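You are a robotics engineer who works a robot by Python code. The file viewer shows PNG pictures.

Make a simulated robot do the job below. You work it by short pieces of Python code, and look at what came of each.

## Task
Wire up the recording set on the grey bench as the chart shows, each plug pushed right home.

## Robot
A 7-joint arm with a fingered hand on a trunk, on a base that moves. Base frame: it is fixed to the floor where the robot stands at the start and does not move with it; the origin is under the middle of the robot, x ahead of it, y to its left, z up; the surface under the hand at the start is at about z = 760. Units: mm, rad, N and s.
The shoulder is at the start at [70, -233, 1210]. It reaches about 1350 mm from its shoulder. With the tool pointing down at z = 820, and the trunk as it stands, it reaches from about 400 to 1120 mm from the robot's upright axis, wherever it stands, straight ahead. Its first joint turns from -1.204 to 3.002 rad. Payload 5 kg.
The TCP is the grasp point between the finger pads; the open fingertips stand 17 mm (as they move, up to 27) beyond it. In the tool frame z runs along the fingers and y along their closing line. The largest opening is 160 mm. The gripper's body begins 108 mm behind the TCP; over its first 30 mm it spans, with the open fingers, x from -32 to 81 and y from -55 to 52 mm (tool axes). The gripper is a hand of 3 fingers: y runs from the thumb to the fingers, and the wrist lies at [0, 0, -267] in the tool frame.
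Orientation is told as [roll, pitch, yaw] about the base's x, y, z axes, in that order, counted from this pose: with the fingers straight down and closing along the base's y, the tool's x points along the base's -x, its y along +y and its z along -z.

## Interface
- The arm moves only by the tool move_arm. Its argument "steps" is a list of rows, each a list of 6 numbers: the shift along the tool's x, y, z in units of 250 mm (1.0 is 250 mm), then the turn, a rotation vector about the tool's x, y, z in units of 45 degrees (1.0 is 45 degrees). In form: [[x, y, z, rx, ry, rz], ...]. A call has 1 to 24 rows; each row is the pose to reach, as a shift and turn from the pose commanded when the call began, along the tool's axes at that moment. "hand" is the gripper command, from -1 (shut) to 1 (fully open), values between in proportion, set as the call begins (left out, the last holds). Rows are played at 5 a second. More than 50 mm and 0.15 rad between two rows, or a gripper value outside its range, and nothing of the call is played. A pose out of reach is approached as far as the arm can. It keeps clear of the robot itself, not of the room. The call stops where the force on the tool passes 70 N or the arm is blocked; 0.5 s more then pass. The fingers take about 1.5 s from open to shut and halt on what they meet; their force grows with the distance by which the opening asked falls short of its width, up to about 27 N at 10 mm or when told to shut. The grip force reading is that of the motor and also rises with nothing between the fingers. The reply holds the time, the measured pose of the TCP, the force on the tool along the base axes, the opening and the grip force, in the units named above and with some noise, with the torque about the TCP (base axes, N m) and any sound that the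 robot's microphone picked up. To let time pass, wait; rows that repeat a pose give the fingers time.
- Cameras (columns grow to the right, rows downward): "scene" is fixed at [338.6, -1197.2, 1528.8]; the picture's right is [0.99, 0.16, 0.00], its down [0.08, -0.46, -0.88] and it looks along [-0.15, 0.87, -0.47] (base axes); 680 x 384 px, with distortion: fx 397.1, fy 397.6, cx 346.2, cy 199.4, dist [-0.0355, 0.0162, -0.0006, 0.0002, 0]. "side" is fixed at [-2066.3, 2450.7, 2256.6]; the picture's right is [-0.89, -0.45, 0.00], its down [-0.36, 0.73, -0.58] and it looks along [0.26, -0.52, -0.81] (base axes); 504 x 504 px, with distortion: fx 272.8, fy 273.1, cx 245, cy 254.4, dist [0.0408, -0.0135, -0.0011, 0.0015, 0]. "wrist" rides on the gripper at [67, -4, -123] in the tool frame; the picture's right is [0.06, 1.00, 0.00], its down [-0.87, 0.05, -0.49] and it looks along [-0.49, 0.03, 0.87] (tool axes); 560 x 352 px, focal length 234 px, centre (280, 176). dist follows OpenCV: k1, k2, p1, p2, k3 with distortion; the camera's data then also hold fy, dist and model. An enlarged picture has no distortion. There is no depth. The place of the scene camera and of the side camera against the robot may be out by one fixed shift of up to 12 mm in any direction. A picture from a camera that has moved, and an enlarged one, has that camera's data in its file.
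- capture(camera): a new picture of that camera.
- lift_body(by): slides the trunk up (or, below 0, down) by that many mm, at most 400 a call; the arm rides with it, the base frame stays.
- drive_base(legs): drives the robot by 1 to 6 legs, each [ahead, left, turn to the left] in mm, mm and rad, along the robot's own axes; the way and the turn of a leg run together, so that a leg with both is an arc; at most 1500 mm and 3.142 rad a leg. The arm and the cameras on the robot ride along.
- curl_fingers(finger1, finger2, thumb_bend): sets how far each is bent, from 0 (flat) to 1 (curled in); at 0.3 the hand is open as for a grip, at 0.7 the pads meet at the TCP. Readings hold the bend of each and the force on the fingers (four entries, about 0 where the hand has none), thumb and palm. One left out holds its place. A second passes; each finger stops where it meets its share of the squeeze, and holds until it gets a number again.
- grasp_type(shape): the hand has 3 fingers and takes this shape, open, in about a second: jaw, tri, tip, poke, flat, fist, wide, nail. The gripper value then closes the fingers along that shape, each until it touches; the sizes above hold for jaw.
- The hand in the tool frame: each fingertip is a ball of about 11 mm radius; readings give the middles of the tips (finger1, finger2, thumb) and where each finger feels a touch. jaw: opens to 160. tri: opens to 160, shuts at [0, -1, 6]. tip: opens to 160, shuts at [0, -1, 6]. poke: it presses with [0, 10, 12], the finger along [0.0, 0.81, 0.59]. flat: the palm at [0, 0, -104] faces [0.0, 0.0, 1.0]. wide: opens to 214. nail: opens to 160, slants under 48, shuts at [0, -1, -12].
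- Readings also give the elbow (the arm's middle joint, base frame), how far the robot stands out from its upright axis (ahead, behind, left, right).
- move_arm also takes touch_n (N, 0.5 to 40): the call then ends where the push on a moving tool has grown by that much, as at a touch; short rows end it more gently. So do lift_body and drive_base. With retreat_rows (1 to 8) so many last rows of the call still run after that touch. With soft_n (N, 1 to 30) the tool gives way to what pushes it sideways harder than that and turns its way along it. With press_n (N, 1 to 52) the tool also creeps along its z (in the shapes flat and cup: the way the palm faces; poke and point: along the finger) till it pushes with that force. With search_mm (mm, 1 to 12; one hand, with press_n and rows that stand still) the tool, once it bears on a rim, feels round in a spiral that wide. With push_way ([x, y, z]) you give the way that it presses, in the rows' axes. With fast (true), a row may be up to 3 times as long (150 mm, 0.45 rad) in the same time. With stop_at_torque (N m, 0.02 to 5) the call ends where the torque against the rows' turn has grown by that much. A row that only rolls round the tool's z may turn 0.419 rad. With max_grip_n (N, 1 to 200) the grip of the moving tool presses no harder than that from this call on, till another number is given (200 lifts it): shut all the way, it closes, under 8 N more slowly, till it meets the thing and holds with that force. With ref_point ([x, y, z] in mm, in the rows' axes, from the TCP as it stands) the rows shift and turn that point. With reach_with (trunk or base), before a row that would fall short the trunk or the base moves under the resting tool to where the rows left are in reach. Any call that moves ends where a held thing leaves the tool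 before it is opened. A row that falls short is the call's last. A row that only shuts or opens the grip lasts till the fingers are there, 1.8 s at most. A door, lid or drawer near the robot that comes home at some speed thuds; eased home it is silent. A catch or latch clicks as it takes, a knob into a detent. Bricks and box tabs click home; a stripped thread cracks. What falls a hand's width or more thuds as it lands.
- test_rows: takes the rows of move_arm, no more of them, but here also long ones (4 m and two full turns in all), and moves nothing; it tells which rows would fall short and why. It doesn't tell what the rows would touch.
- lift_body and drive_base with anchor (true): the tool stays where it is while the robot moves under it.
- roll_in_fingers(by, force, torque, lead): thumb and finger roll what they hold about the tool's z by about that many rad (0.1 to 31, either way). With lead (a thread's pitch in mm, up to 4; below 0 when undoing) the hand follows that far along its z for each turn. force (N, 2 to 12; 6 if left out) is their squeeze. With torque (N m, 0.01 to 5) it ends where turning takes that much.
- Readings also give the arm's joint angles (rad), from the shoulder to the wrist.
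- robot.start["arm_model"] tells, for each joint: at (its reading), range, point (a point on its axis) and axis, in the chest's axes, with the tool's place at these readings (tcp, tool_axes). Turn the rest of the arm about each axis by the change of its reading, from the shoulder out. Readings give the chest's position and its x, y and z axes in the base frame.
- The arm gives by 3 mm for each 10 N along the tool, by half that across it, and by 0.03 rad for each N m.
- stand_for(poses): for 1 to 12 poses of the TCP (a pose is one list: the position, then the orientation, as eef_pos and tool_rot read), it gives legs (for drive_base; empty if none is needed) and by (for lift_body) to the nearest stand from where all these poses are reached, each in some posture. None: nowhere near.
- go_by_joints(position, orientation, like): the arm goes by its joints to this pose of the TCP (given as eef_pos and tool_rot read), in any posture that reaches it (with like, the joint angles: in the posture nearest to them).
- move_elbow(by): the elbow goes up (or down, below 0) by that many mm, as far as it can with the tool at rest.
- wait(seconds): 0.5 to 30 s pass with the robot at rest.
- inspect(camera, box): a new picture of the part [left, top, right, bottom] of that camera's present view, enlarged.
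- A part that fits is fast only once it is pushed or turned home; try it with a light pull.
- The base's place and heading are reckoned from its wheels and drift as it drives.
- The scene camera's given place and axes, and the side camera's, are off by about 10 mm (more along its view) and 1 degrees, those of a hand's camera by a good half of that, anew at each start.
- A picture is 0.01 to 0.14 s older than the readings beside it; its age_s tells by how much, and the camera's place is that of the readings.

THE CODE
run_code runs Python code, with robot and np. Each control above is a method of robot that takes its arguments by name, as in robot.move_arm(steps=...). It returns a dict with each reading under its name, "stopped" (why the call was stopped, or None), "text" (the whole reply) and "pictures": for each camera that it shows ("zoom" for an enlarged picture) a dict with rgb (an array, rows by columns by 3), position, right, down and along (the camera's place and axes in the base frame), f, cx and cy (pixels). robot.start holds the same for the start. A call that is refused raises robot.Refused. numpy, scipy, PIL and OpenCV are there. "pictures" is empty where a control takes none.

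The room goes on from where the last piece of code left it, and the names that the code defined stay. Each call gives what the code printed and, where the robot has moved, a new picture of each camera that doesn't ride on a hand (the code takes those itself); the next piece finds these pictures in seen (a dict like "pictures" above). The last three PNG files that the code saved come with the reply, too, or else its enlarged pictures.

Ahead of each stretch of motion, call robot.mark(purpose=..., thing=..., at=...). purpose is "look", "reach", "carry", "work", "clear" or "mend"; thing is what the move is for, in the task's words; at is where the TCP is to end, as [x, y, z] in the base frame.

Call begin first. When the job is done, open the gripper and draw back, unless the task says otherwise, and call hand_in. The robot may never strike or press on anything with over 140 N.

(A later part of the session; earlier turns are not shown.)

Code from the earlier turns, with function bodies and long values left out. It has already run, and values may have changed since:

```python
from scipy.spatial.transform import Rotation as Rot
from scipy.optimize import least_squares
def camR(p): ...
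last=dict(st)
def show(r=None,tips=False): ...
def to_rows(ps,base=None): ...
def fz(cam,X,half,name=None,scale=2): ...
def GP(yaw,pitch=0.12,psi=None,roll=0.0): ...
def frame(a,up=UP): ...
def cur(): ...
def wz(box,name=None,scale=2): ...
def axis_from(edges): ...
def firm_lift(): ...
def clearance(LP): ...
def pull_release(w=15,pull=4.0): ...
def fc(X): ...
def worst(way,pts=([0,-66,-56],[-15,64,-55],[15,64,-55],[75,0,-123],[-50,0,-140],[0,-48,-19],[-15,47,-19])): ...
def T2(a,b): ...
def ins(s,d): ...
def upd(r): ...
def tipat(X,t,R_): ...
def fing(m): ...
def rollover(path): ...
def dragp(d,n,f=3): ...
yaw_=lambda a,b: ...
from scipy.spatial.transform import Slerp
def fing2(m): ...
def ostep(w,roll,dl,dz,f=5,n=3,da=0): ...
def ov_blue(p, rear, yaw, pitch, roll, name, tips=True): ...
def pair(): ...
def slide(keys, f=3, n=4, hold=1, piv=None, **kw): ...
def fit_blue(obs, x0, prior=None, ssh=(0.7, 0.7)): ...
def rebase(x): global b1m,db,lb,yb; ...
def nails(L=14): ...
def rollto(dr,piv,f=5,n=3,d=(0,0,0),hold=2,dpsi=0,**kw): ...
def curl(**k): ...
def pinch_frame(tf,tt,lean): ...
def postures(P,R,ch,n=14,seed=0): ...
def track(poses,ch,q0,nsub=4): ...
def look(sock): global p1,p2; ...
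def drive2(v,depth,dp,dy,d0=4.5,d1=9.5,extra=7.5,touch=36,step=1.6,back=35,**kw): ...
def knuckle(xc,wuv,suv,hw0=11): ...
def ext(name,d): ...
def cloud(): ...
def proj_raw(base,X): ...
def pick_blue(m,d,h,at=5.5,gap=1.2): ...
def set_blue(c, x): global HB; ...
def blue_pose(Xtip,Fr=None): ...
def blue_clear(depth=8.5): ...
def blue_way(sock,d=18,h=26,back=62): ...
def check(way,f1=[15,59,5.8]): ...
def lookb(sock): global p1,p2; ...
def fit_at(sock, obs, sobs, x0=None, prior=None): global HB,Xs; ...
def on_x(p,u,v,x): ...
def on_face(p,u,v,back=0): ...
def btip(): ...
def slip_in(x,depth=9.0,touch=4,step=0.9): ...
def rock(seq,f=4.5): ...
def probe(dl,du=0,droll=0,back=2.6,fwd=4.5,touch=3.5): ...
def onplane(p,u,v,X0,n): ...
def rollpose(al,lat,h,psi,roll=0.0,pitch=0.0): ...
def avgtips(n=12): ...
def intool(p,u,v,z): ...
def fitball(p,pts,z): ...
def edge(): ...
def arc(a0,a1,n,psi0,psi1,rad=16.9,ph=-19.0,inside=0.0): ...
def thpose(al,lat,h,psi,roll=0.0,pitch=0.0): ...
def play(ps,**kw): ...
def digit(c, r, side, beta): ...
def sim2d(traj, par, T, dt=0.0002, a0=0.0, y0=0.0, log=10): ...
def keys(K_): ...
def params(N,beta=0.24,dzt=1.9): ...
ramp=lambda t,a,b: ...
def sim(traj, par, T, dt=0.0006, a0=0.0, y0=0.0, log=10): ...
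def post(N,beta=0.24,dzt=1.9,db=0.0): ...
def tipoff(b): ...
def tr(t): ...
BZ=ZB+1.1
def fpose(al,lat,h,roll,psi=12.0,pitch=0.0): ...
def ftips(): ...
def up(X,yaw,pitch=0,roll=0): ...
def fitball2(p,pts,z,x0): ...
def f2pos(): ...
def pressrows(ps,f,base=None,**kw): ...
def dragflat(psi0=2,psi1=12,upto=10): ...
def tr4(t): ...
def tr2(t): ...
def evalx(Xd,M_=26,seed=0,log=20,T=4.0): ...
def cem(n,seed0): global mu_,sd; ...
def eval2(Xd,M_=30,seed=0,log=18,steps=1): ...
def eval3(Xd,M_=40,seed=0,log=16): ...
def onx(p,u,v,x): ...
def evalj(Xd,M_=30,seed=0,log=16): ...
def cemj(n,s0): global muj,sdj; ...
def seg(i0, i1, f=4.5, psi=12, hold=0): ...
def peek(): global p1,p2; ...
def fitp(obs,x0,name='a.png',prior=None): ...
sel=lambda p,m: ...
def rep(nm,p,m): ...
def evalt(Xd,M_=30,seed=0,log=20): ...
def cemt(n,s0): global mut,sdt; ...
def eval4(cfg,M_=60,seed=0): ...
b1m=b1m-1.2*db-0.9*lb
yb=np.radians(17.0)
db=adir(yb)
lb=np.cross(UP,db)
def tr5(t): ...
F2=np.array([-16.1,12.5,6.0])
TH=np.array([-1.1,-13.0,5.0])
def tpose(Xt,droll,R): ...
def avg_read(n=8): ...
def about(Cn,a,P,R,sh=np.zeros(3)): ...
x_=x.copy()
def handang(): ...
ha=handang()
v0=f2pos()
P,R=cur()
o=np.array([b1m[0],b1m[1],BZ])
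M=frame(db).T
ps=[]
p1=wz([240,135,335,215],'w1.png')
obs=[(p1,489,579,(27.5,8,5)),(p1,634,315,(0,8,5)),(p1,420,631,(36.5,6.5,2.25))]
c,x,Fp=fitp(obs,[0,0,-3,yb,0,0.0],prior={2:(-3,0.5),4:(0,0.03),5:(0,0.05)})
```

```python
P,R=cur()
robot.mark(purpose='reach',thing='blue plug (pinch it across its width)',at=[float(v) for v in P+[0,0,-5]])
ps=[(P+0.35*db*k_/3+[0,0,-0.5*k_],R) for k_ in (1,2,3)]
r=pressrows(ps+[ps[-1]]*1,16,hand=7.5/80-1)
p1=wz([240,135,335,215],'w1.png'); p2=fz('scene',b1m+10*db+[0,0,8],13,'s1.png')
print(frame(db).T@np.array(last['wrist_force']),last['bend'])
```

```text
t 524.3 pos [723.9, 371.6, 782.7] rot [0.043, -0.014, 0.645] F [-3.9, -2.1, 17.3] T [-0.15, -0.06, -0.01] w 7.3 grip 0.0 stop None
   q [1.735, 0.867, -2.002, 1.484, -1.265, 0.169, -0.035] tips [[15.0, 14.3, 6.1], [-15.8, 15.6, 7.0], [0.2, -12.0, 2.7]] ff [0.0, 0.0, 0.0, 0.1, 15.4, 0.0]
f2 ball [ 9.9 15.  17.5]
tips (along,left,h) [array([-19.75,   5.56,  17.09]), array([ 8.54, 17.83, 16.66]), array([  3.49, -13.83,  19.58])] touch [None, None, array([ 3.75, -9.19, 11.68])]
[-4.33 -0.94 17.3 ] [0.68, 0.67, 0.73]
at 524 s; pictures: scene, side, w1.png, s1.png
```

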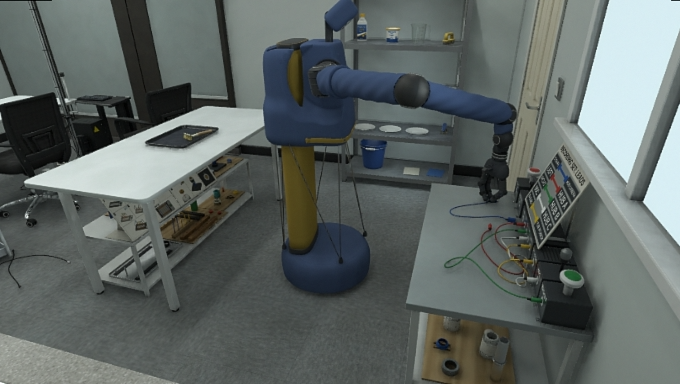

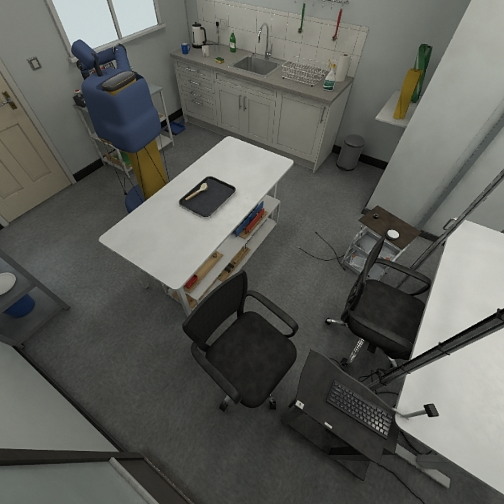

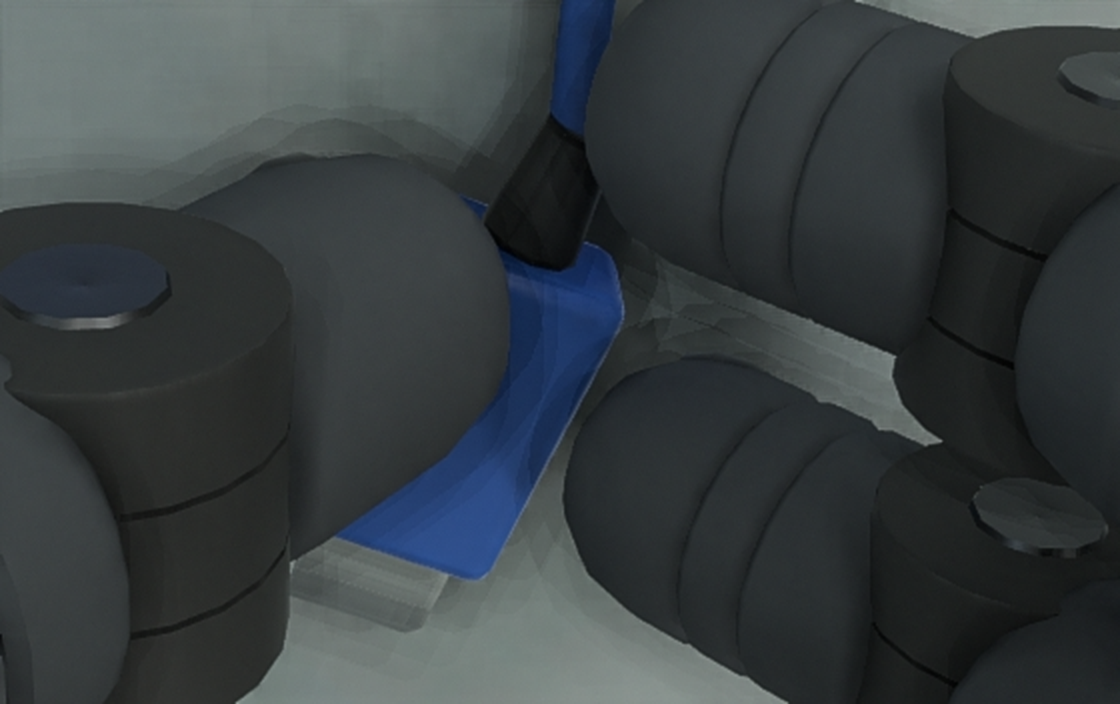

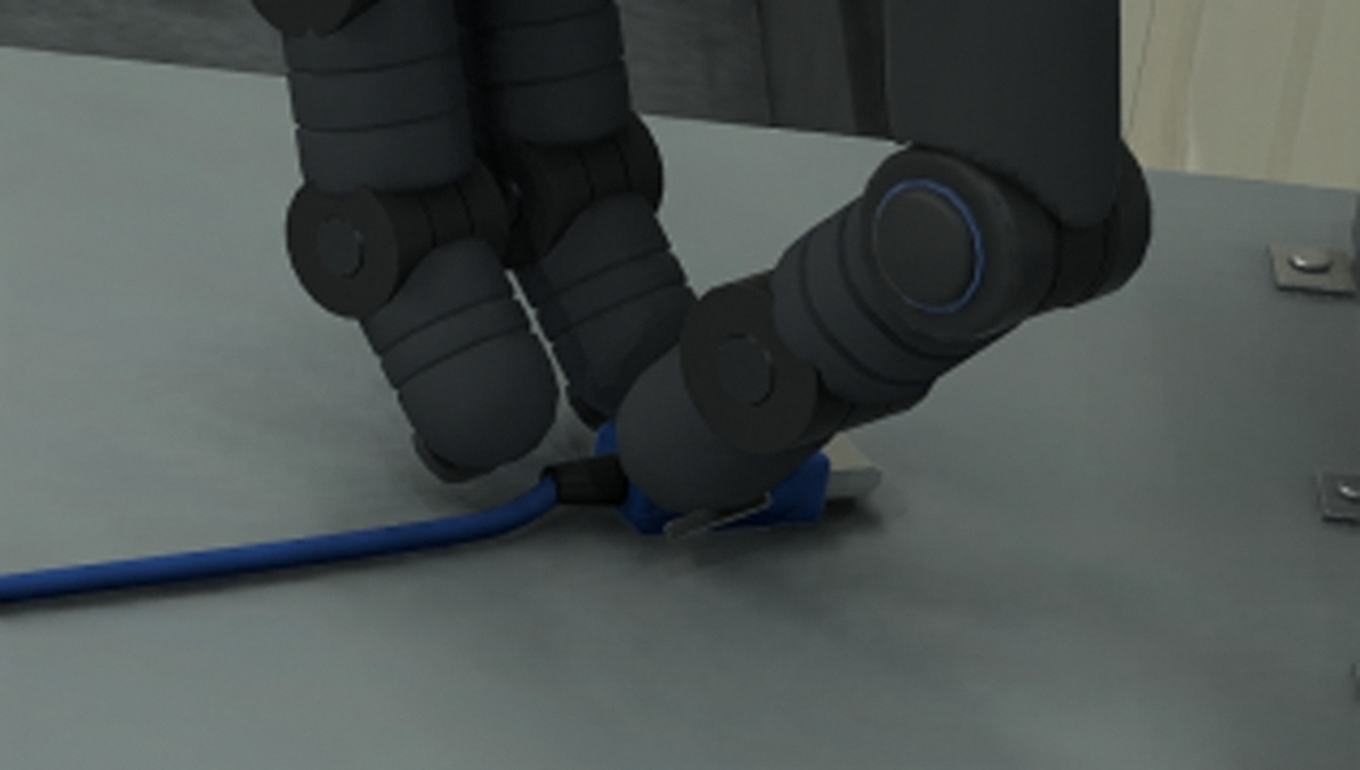

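```python
P,R=cur(); Cn=b1m-8*lb+4*db; Cn[2]=BZ+10
ss=(1-np.cos(np.linspace(0,np.pi,8)[1:]))/2
ps=[about(Cn,0.26*s_,P,R,-0.6*s_*db) for s_ in ss]
robot.mark(purpose='reach',thing='blue plug (pinch it across its width)',at=[float(v) for v in ps[-1][0]])
r=pressrows(ps,16)
p1=wz([240,135,335,215],'w1.png'); p2=fz('scene',b1m+10*db+[0,0,8],13,'s1.png')
print(frame(db).T@np.array(last['wrist_force']),last['bend']); handang()
```

```text
t 526.4 pos [726.5, 367.3, 782.9] rot [0.285, -0.11, 0.638] F [2.3, -5.6, 14.9] T [-0.3, -0.1, 0.02] w 7.4 grip 0.0 stop None
   q [1.684, 0.897, -1.953, 1.344, -1.244, 0.428, -0.19] tips [[15.0, 14.3, 6.1], [-14.6, 13.9, 5.6], [0.2, -15.8, 5.0]] ff [0.0, 0.0, 0.0, 0.0, 15.2, 0.0]
f2 ball [11.2 10.7 22.5]
tips (along,left,h) [array([-18.42,   1.49,  19.52]), array([ 9.27, 11.33, 23.11]), array([  6.37, -20.39,  13.79])] touch [None, None, array([ -0.11, -19.49,  -0.81])]
[ 0.66 -6.02 14.9 ] [0.68, 0.68, 0.68]
lean-back -0.001 psi 21.5 roll 0.304
at 526 s; pictures: scene, side, w1.png, s1.png
```

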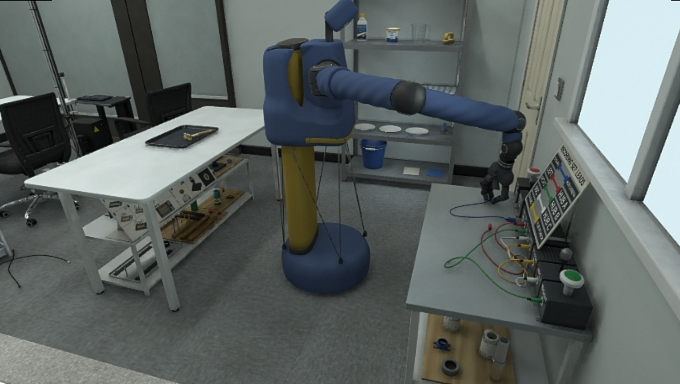

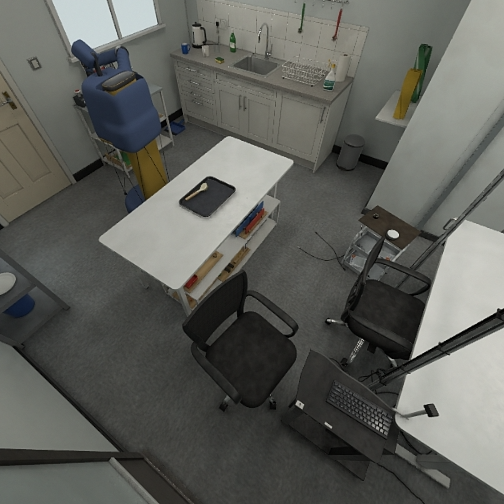

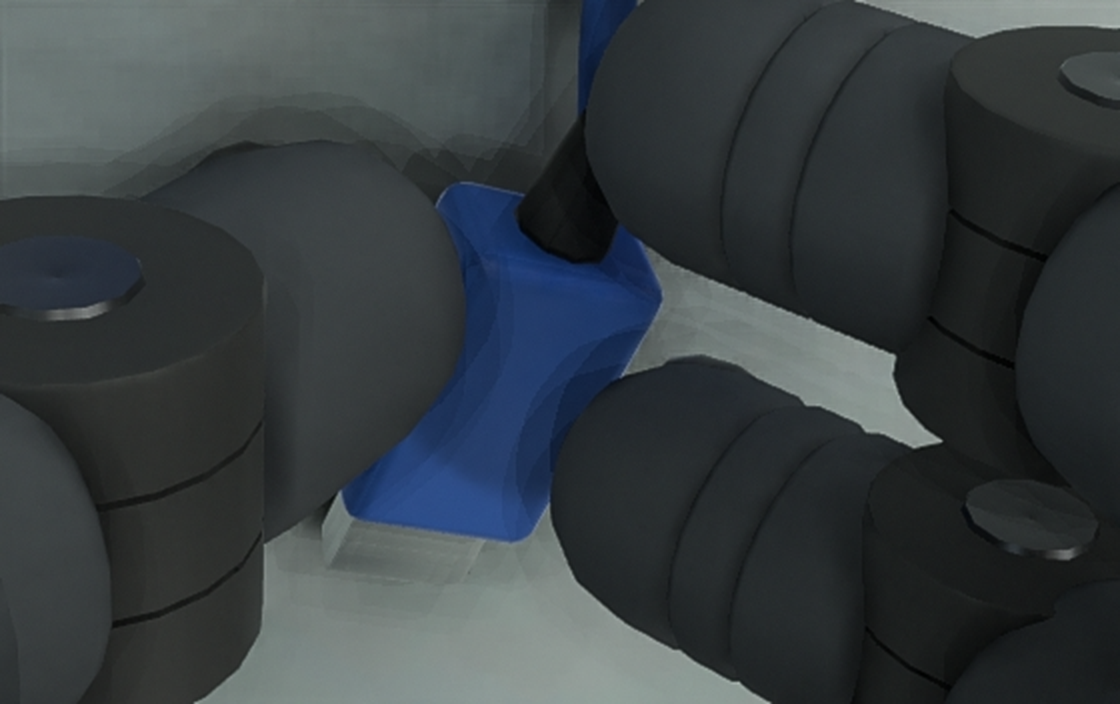

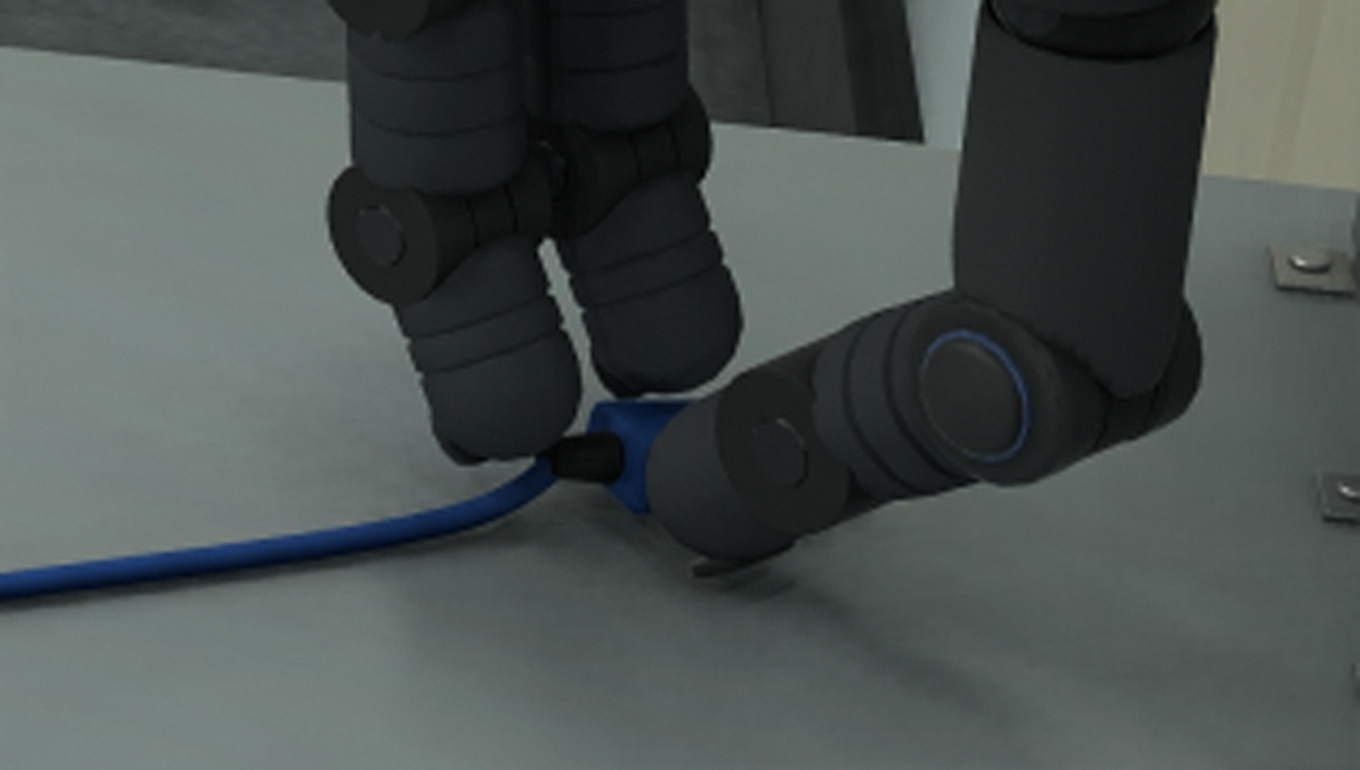

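```python
obs=[(p1,478,251,(0,-8,5)),(p1,665,297,(0,8,5)),(p1,447,178,(0,-8,-5)),(p1,352,519,(27.5,-8,5)),(p1,525,545,(27.5,8,5)),(p1,333,568,(36.5,-6.5,2.25)),(p1,464,584,(36.5,6.5,2.25))]
c,x,Fp=fitp(obs,[0,0,-2,yb,0,0.0],prior={2:(-1,3)})
p2b=fz('scene',b1m+0*db+[0,0,0],8,'s1.png')
print(p2b['rgb'].shape)
ov_blue(p2b,c+camR(p2b)@np.array([x[6],x[7],0]),x[3],x[4],x[5],'s2.png',tips=False)
```

```text
rear [ 0.58  1.65 -2.58] yaw,pitch,roll [21.21  6.19  2.19] shift [-1.49  0.79] res [-0.33  0.89  0.04 -0.42  0.54 -0.18 -0.18 -0.39  0.52 -0.66 -1.01  0.26  0.44  0.56 -0.3   0.16  0.03 -0.02 -0.53]
(0, 8, 5) [ 0.4  9.5 10.6] (0, -8, 5) [ 1.8 -6.5 10. ] (0, -8, -5) [ 0.7 -6.2  0.1] (27.5, -8, -5) [27.9 -3.7 -2.9] (27.5, 8, -5) [26.6 12.2 -2.3] 
in the plug frame: f2 [ 9.5  8.8 18. ] thumb [  3.2 -19.2  10.5]
(385, 680, 3)
at 526 s; pictures: a.png, s1.png, s2.png
```

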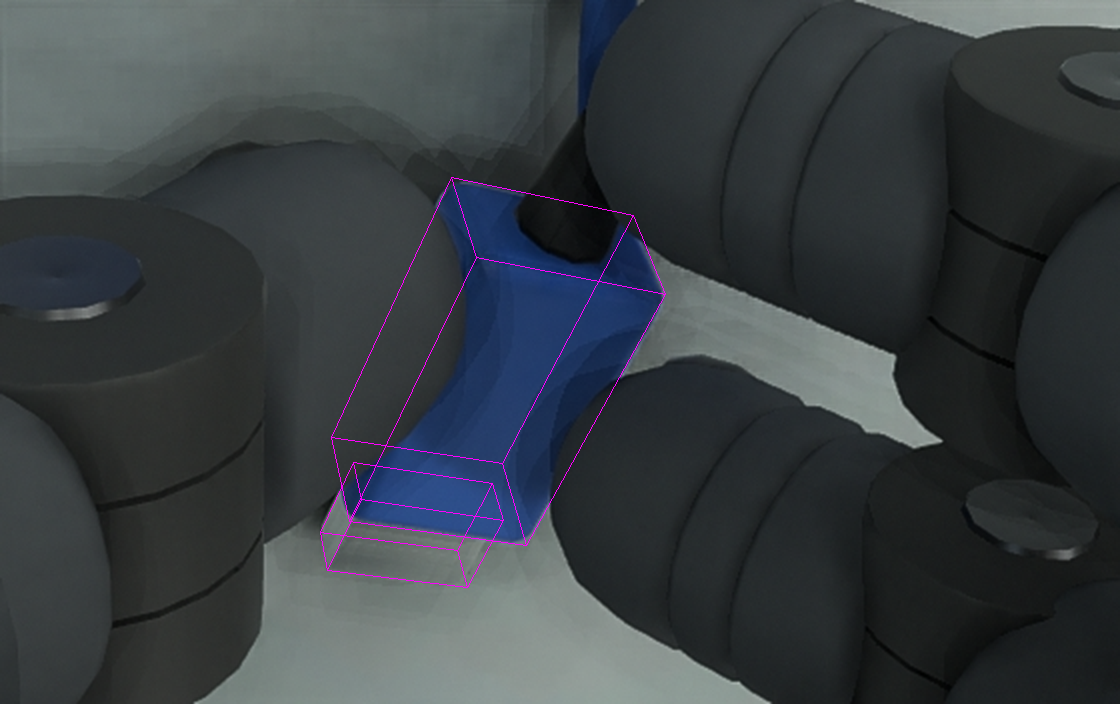

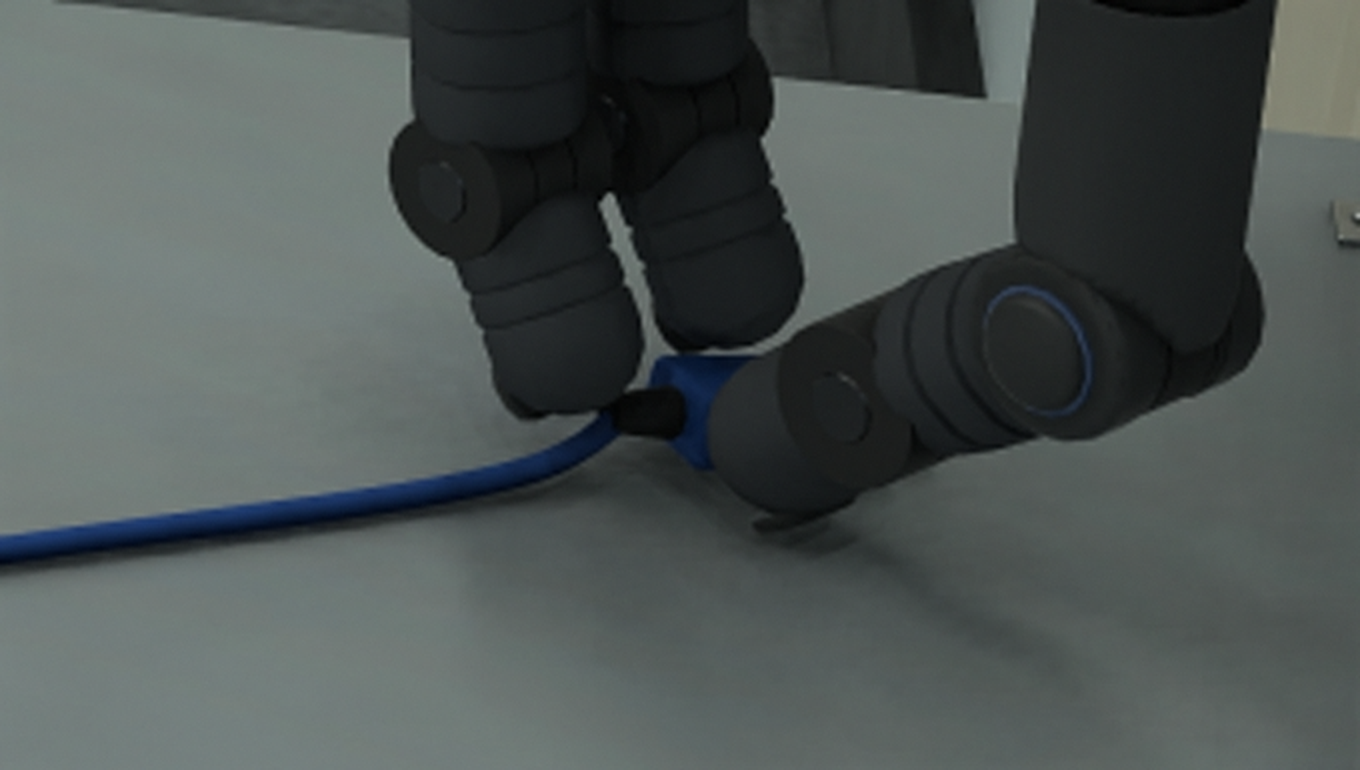

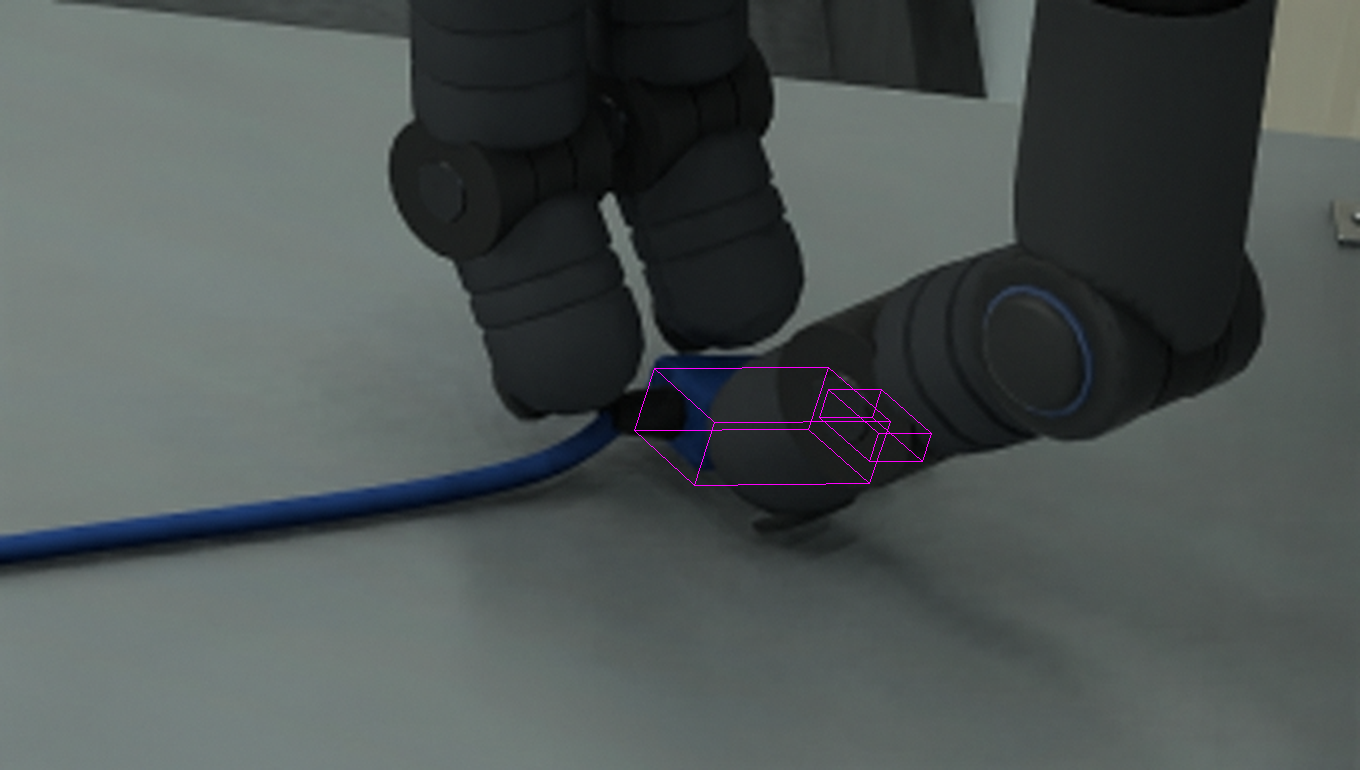

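```python
c,x,Fp=fitp(obs,[0,0,0,yb,0.1,0.0],prior={2:(0.2,0.15)})
q1=wz([262,140,322,178],'w1.png')
q2=wz([255,175,315,213],'w2.png')
print(q1['f'])
# ball outlines in p1
thp=[(465,300),(458,255),(440,212),(410,180),(462,350),(445,392),(420,425)]
f2p=[(553,490),(558,455),(575,418),(600,390),(630,374),(556,530),(566,565),(590,603)]
f1p=[(586,130),(590,92),(606,52),(630,22),(590,168),(604,205),(630,235)]
fitball2(p1,thp,5.0,[0,-15,11]); fitball2(p1,f2p,6.3,[-15,14,10]); fitball2(p1,f1p,6.3,[15,14,10])
s3=fz('scene',b1m-3*db+3*lb+[0,0,6],5,'s1.png')
```

```text
rear [-0.85  0.05  0.19] yaw,pitch,roll [21.77  7.46  2.16] shift [-1.49  0.79] res [-0.51  1.09  0.58 -0.31  0.39 -0.58 -0.51 -0.14  0.77 -0.57 -1.26  0.26  0.61  0.41 -0.3   0.16  0.03 -0.02 -0.07]
(0, 8, 5) [-0.9  7.9 13.3] (0, -8, 5) [ 0.6 -8.  12.7] (0, -8, -5) [-0.8 -7.8  2.8] (27.5, -8, -5) [26.4 -5.1 -0.7] (27.5, 8, -5) [24.9 10.9 -0.1] 
in the plug frame: f2 [11.1 10.  15.6] thumb [  4.7 -17.9   8. ]
2171.0
[ -0.9 -15.6  12.2] [-0.1  -0.03  0.12 -0.05  0.05  0.03 -0.02]
[-16.2  14.9  11. ] [-0.09  0.06  0.14  0.12 -0.17 -0.14 -0.02  0.1 ]
[14.  13.9 10.1] [-0.06 -0.01  0.03 -0.    0.01  0.09 -0.05]
at 526 s; pictures: w1.png, w2.png, s1.png
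```

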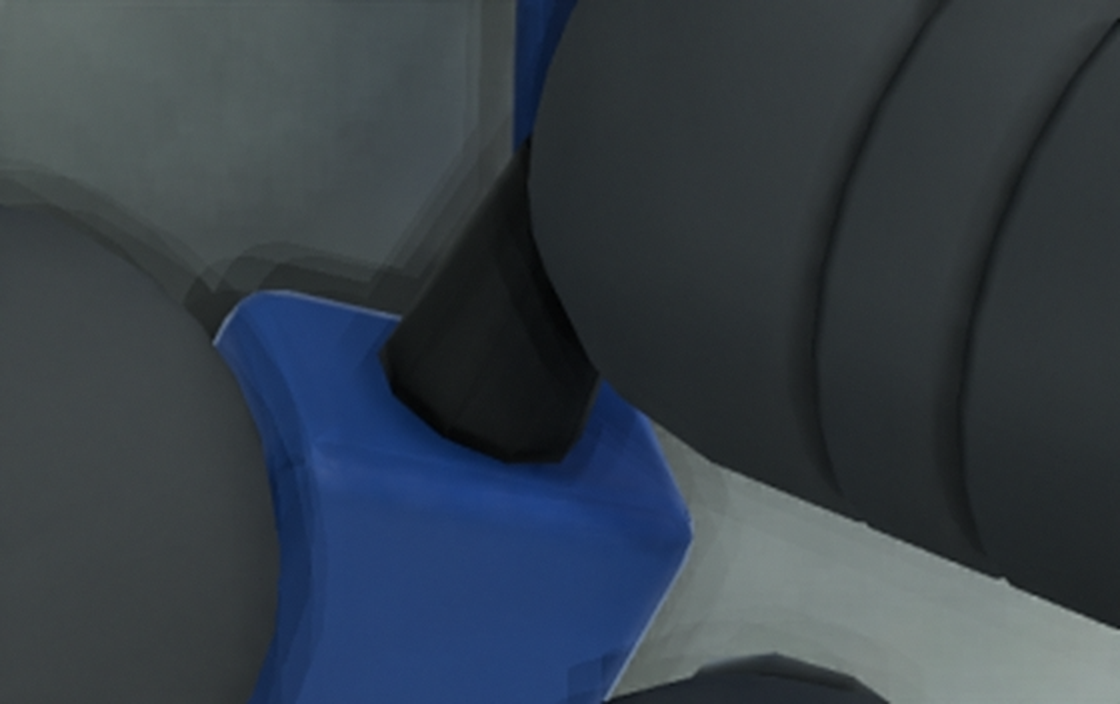

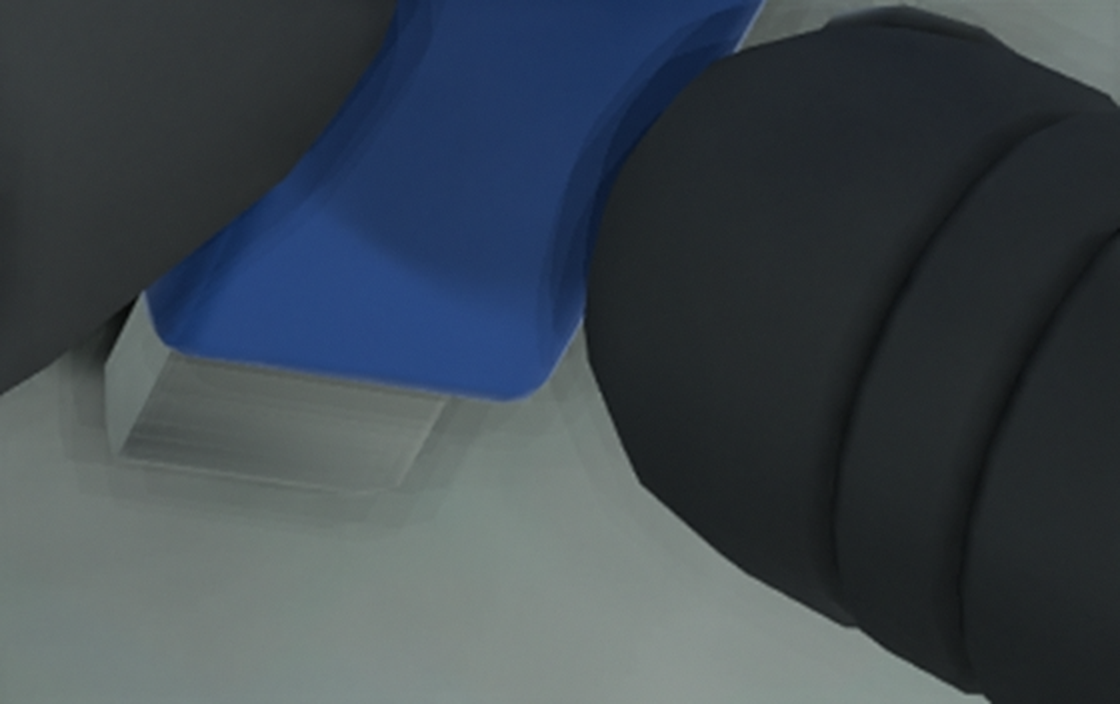

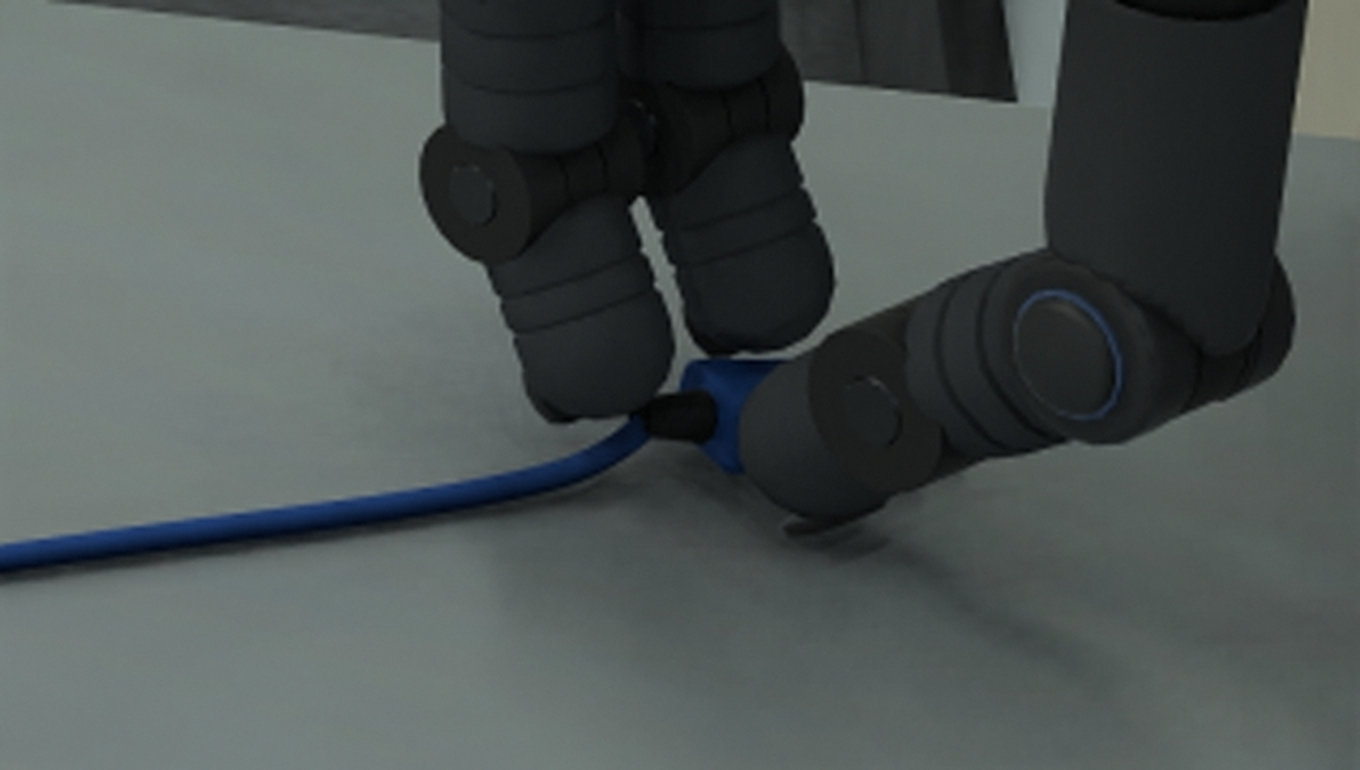

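```python
cpl,Fpl=c.copy(),Fp.copy(); xpl=x.copy()
TH7=np.array([-0.9,-15.6,5.0]); F27=np.array([-16.1,14.5,6.3]); F17=np.array([14.0,14.1,6.3])
def gaps(P,R,th=TH7,f2=F27,f1=F17,c=None,Fp=None):
    c=cpl if c is None else c; Fp=Fpl if Fp is None else Fp; out=[]
    for nm,t,rad in (('th',th,11.5),('f2',f2,10.3),('f1',f1,10.3)):
        X=P+R@t; q=Fp.T@(X-c)
        d=np.linalg.norm(q-np.clip(q,[0,-8,-5],[27.5,8,5]))-rad
        if nm=='f1': d=np.linalg.norm(q-[np.clip(q[0],-9.7,0),0,0])-rad-3
        out.append('%s %s h %.1f gap %.1f'%(nm,q.round(1),X[2]-BZ,d))
    print(' | '.join(out))
P,R=cur(); gaps(P,R)
rebase(xpl); handang()
```

```text
th [  5.3 -20.3   7.4] h 14.0 gap 1.1 | f2 [10.5 12.  15.7] h 22.8 gap 1.1 | f1 [-17.6   3.7   8.9] h 19.4 gap -0.8
lean-back 0.029 psi 16.0 roll 0.303
at 526 s; pictures: none, as the robot has not moved
```

```python
def balls(w):
    dz=0.2*(w-7.5)
    return np.array([-1.0,-14.8-0.575*(w-7.5),5.7+dz]),np.array([-16.1,14.4+0.53*(w-7.5),6.3+dz]),np.array([14.0,14.2+0.53*(w-7.5),6.3+dz])
W1=14.5; th_,f2_,f1_=balls(W1)
P,R=cur(); F_=np.array(last['wrist_force']); o=np.array([b1m[0],b1m[1],BZ]); M=frame(db).T
Fz=F_@R[:,2]; Pc=P-(0.3*Fz*R[:,2]+0.15*(F_-Fz*R[:,2]))
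print('commanded - measured',M@(Pc-P))
X0=Pc+R@th_; X1=o+4.2*db-19.3*lb+[0,0,14.6]
print('thumb aim now',(M@(X0-o)).round(1))
R1=GP(yb,0.0,psi=np.radians(19),roll=0.0)
sl=Slerp([0,1],Rot.from_matrix([R,R1])) if 'Slerp' in globals() else None
from scipy.spatial.transform import Slerp
sl=Slerp([0,1],Rot.from_matrix([R,R1]))
ssh=[0.4,0.8,1,1,1,1,1,1,1]; sr=[0.0,0.03,0.12,0.28,0.48,0.68,0.85,0.96,1]
ps=[tipat(X0+(X1-X0)*a,th_,sl(b).as_matrix()) for a,b in zip(ssh,sr)]
for Pq,Rq in ps: gaps(Pq,Rq,th_,f2_,f1_)
print(robot.test_rows(steps=to_rows(ps,(Pc,R)))['text'])
```

```text
commanded - measured [ 0.06  1.62 -4.53]
thumb aim now [  7.3 -21.3   6.5]
th [  5.8 -20.4   3.2] h 9.8 gap 0.9 | f2 [ 8.6 18.  13.6] h 21.1 gap 2.9 | f1 [-19.6   9.9   6.9] h 17.8 gap 2.3
th [  4.1 -19.5   6.2] h 13.0 gap 0.0 | f2 [ 7.  19.  16.3] h 24.0 gap 5.5 | f1 [-21.2  10.9   9.6] h 20.8 gap 5.2
th [  3.3 -19.    7.7] h 14.6 gap -0.1 | f2 [ 6.1 19.8 16.7] h 24.6 gap 6.3 | f1 [-22.1  11.4  10.3] h 21.6 gap 6.4
th [  3.3 -19.    7.7] h 14.6 gap -0.1 | f2 [ 6.  20.2 14.8] h 22.7 gap 5.3 | f1 [-22.2  11.4   8.9] h 20.2 gap 5.8
th [  3.3 -19.    7.7] h 14.6 gap -0.1 | f2 [ 5.9 20.5 12.3] h 20.3 gap 4.2 | f1 [-22.2  11.3   7.1] h 18.5 gap 5.0
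th [  3.3 -19.    7.7] h 14.6 gap -0.1 | f2 [ 5.8 20.7  9.9] h 17.9 gap 3.3 | f1 [-22.3  11.2   5.4] h 16.7 gap 4.4
th [  3.3 -19.    7.7] h 14.6 gap -0.1 | f2 [ 5.7 20.8  7.8] h 15.8 gap 2.8 | f1 [-22.4  10.9   3.9] h 15.3 gap 3.9
th [  3.3 -19.    7.7] h 14.6 gap -0.1 | f2 [ 5.7 20.8  6.4] h 14.5 gap 2.6 | f1 [-22.5  10.7   3. ] h 14.3 gap 3.7
th [  3.3 -19.    7.7] h 14.6 gap -0.1 | f2 [ 5.6 20.8  5.9] h 14.0 gap 2.5 | f1 [-22.5  10.7   2.6] h 14.0 gap 3.6
every row is in reach
fingertips at the last pose, as now bent (base frame): [[698.0, 371.0, 775.0], [721.0, 391.0, 775.0], [729.0, 359.0, 776.0]]
at 526 s; pictures: scene, side
```

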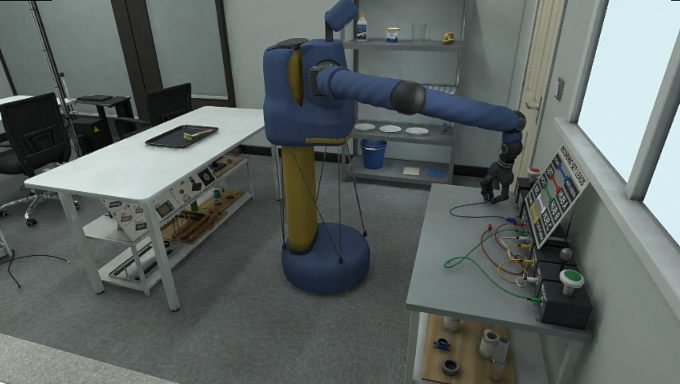

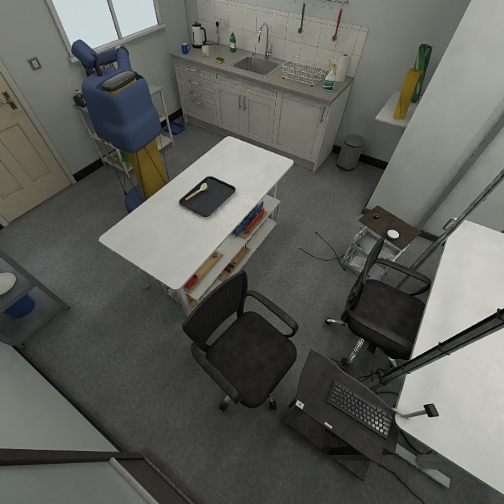

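```python
W1=13.5; th_,f2_,f1_=balls(W1)
X0=Pc+R@th_; X1=o+4.6*db-19.2*lb+[0,0,14.4]
ssh=[0.4,0.8,1,1,1,1,1]; sr=[0.05,0.2,0.4,0.62,0.82,0.95,1]
ps=[tipat(X0+(X1-X0)*a,th_,sl(b).as_matrix()) for a,b in zip(ssh,sr)]
for Pq,Rq in ps: gaps(Pq,Rq,th_,f2_,f1_)
robot.mark(purpose='reach',thing='blue plug (pinch it across its width)',at=[float(v) for v in ps[-1][0]])
r=upd(robot.move_arm(steps=to_rows(ps,(Pc,R)),hand=W1/80-1)); show(); ftips()
gaps(*cur(),th_,f2_,f1_)
p1=wz([240,135,335,215],'w1.png'); p2=fz('scene',b1m+10*db+[0,0,8],13,'s1.png')
print(frame(db).T@np.array(last['wrist_force']),last['bend']); handang()
```

```text
th [  5.8 -20.1   3.3] h 9.9 gap 0.6 | f2 [ 9.  17.5 12.9] h 20.4 gap 2.1 | f1 [-19.2   9.3   6.3] h 17.2 gap 1.4
th [  4.4 -19.3   6.2] h 12.9 gap -0.1 | f2 [ 7.5 18.7 14. ] h 21.7 gap 3.6 | f1 [-20.7  10.1   7.9] h 19.0 gap 3.5
th [  3.7 -18.9   7.6] h 14.4 gap -0.3 | f2 [ 6.7 19.5 13. ] h 20.9 gap 3.7 | f1 [-21.4  10.4   7.6] h 18.8 gap 4.1
th [  3.7 -18.9   7.6] h 14.4 gap -0.3 | f2 [ 6.6 19.7 10.4] h 18.3 gap 2.6 | f1 [-21.5  10.3   5.7] h 16.9 gap 3.4
th [  3.7 -18.9   7.6] h 14.4 gap -0.3 | f2 [ 6.5 19.9  8. ] h 15.9 gap 1.9 | f1 [-21.6  10.    4. ] h 15.3 gap 2.8
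th [  3.7 -18.9   7.6] h 14.4 gap -0.3 | f2 [ 6.4 19.8  6.5] h 14.4 gap 1.6 | f1 [-21.7   9.8   3. ] h 14.2 gap 2.5
th [  3.7 -18.9   7.6] h 14.4 gap -0.3 | f2 [ 6.4 19.8  5.9] h 13.8 gap 1.6 | f1 [-21.7   9.7   2.5] h 13.8 gap 2.4
t 528.3 pos [720.1, 370.9, 780.0] rot [0.009, 0.002, 0.708] F [-0.2, 0.8, 0.5] T [0.0, 0.0, -0.01] w 13.3 grip 0.2 stop None
   q [1.735, 0.871, -1.995, 1.515, -1.279, 0.122, -0.07] tips [[15.7, 17.6, 5.9], [-15.0, 16.3, 7.0], [0.1, -20.7, 4.9]] ff [0.1, 0.0, 0.0, 0.1, 0.1, 0.0]
tips (along,left,h) [array([-24.  ,  10.58,  13.93]), array([ 5.48, 19.25, 12.75]), array([  3.11, -20.66,  14.55])] touch []
th [  2.7 -17.8   5.6] h 12.6 gap -1.7 | f2 [ 5.5 21.   4.1] h 12.3 gap 2.7 | f1 [-22.7  11.    0.9] h 12.3 gap 3.7
[0.11 0.82 0.5 ] [0.67, 0.67, 0.67]
lean-back -0.005 psi 18.8 roll 0.008
at 528 s; pictures: scene, side, w1.png, s1.png
```

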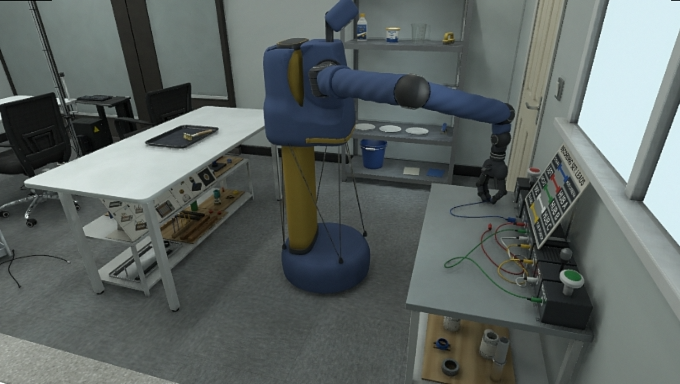

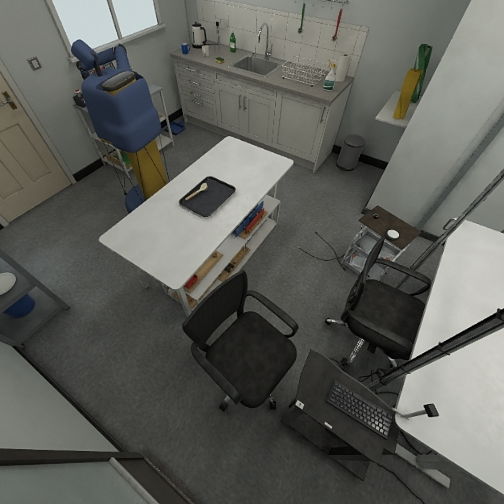

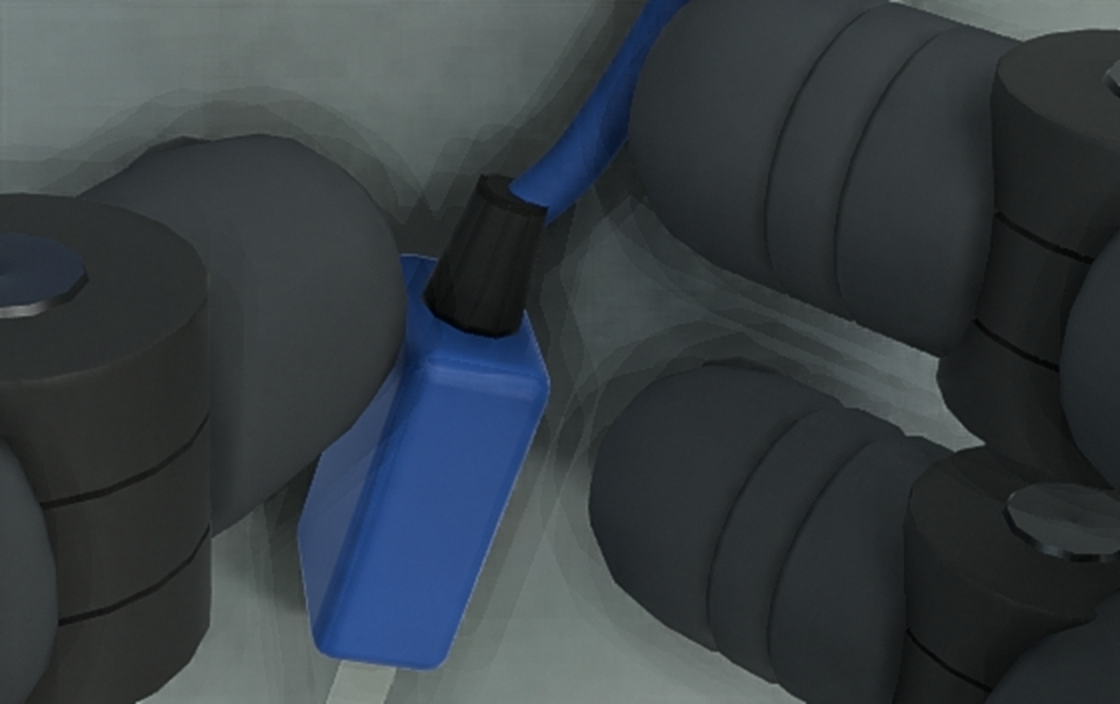

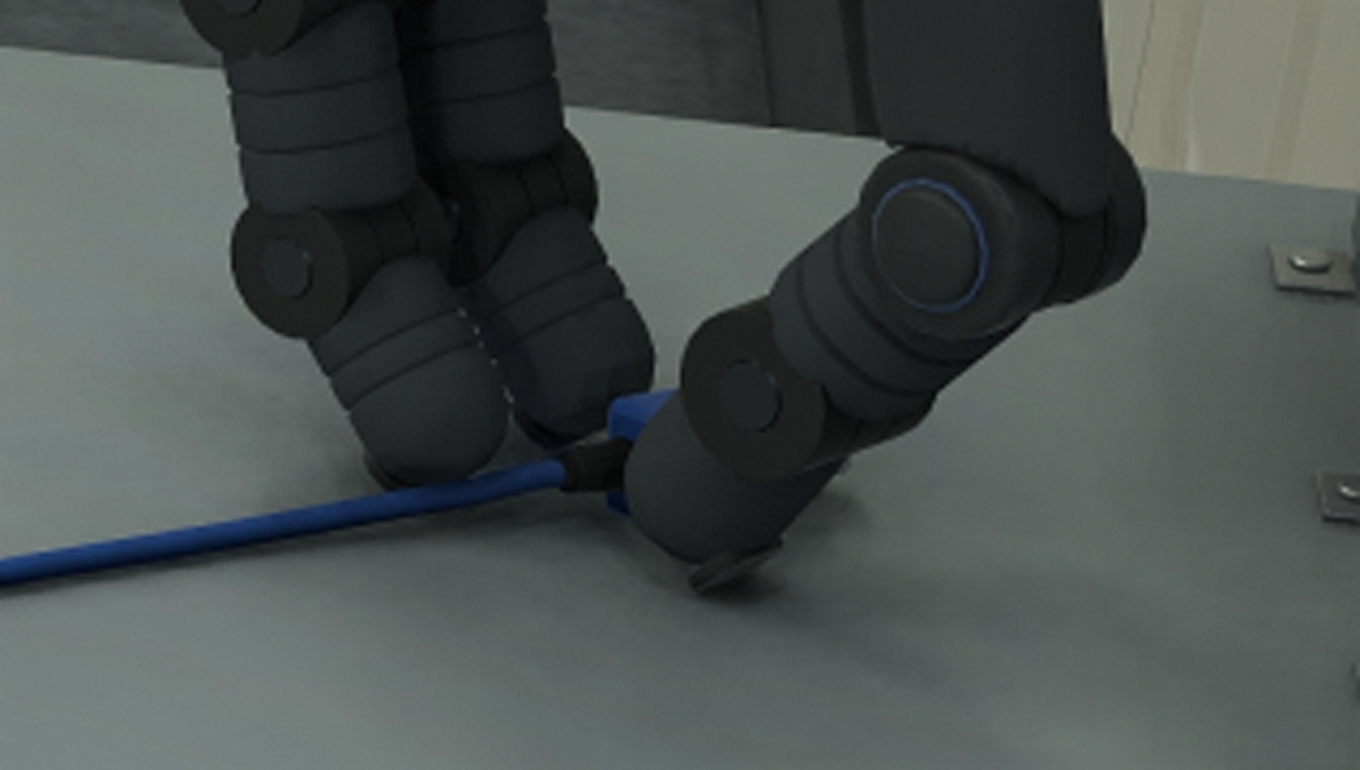

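```python
obs=[(p1,424,371,(0,8,5)),(p1,552,380,(0,8,-5)),(p1,315,657,(27.5,8,5)),(p1,442,672,(27.5,8,-5)),(p1,297,535,(27.5,-8,5))]
c,x,Fp=fitp(obs,[0,-3,0,yb,0,1.57],prior={2:(0.1,0.4),4:(0,0.03)})
p3=wz(None,'w2.png')
s4=fz('scene',[650,330,765],90,'s1.png')
```

```text
rear [ 1.6  -2.6   0.07] yaw,pitch,roll [26.64  0.68 78.87] shift [-1.49  0.79] res [-0.35 -1.1   0.15  0.7   0.58  0.47 -0.04  0.33 -0.33 -0.35 -0.3   0.16  0.03 -0.02 -0.08  0.4 ]
(0, 8, 5) [ 2.  -5.9 16.8] (0, -8, 5) [ 2.1 -9.   1.1] (0, -8, -5) [ 1.2  0.7 -0.8] (27.5, -8, -5) [28.6  3.1 -1.2] (27.5, 8, -5) [28.5  6.2 14.5] 
in the plug frame: f2 [  7.6   9.2 -16.5] thumb [-0.8  4.4 11.4]
at 528 s; pictures: a.png, w2.png, s1.png
```

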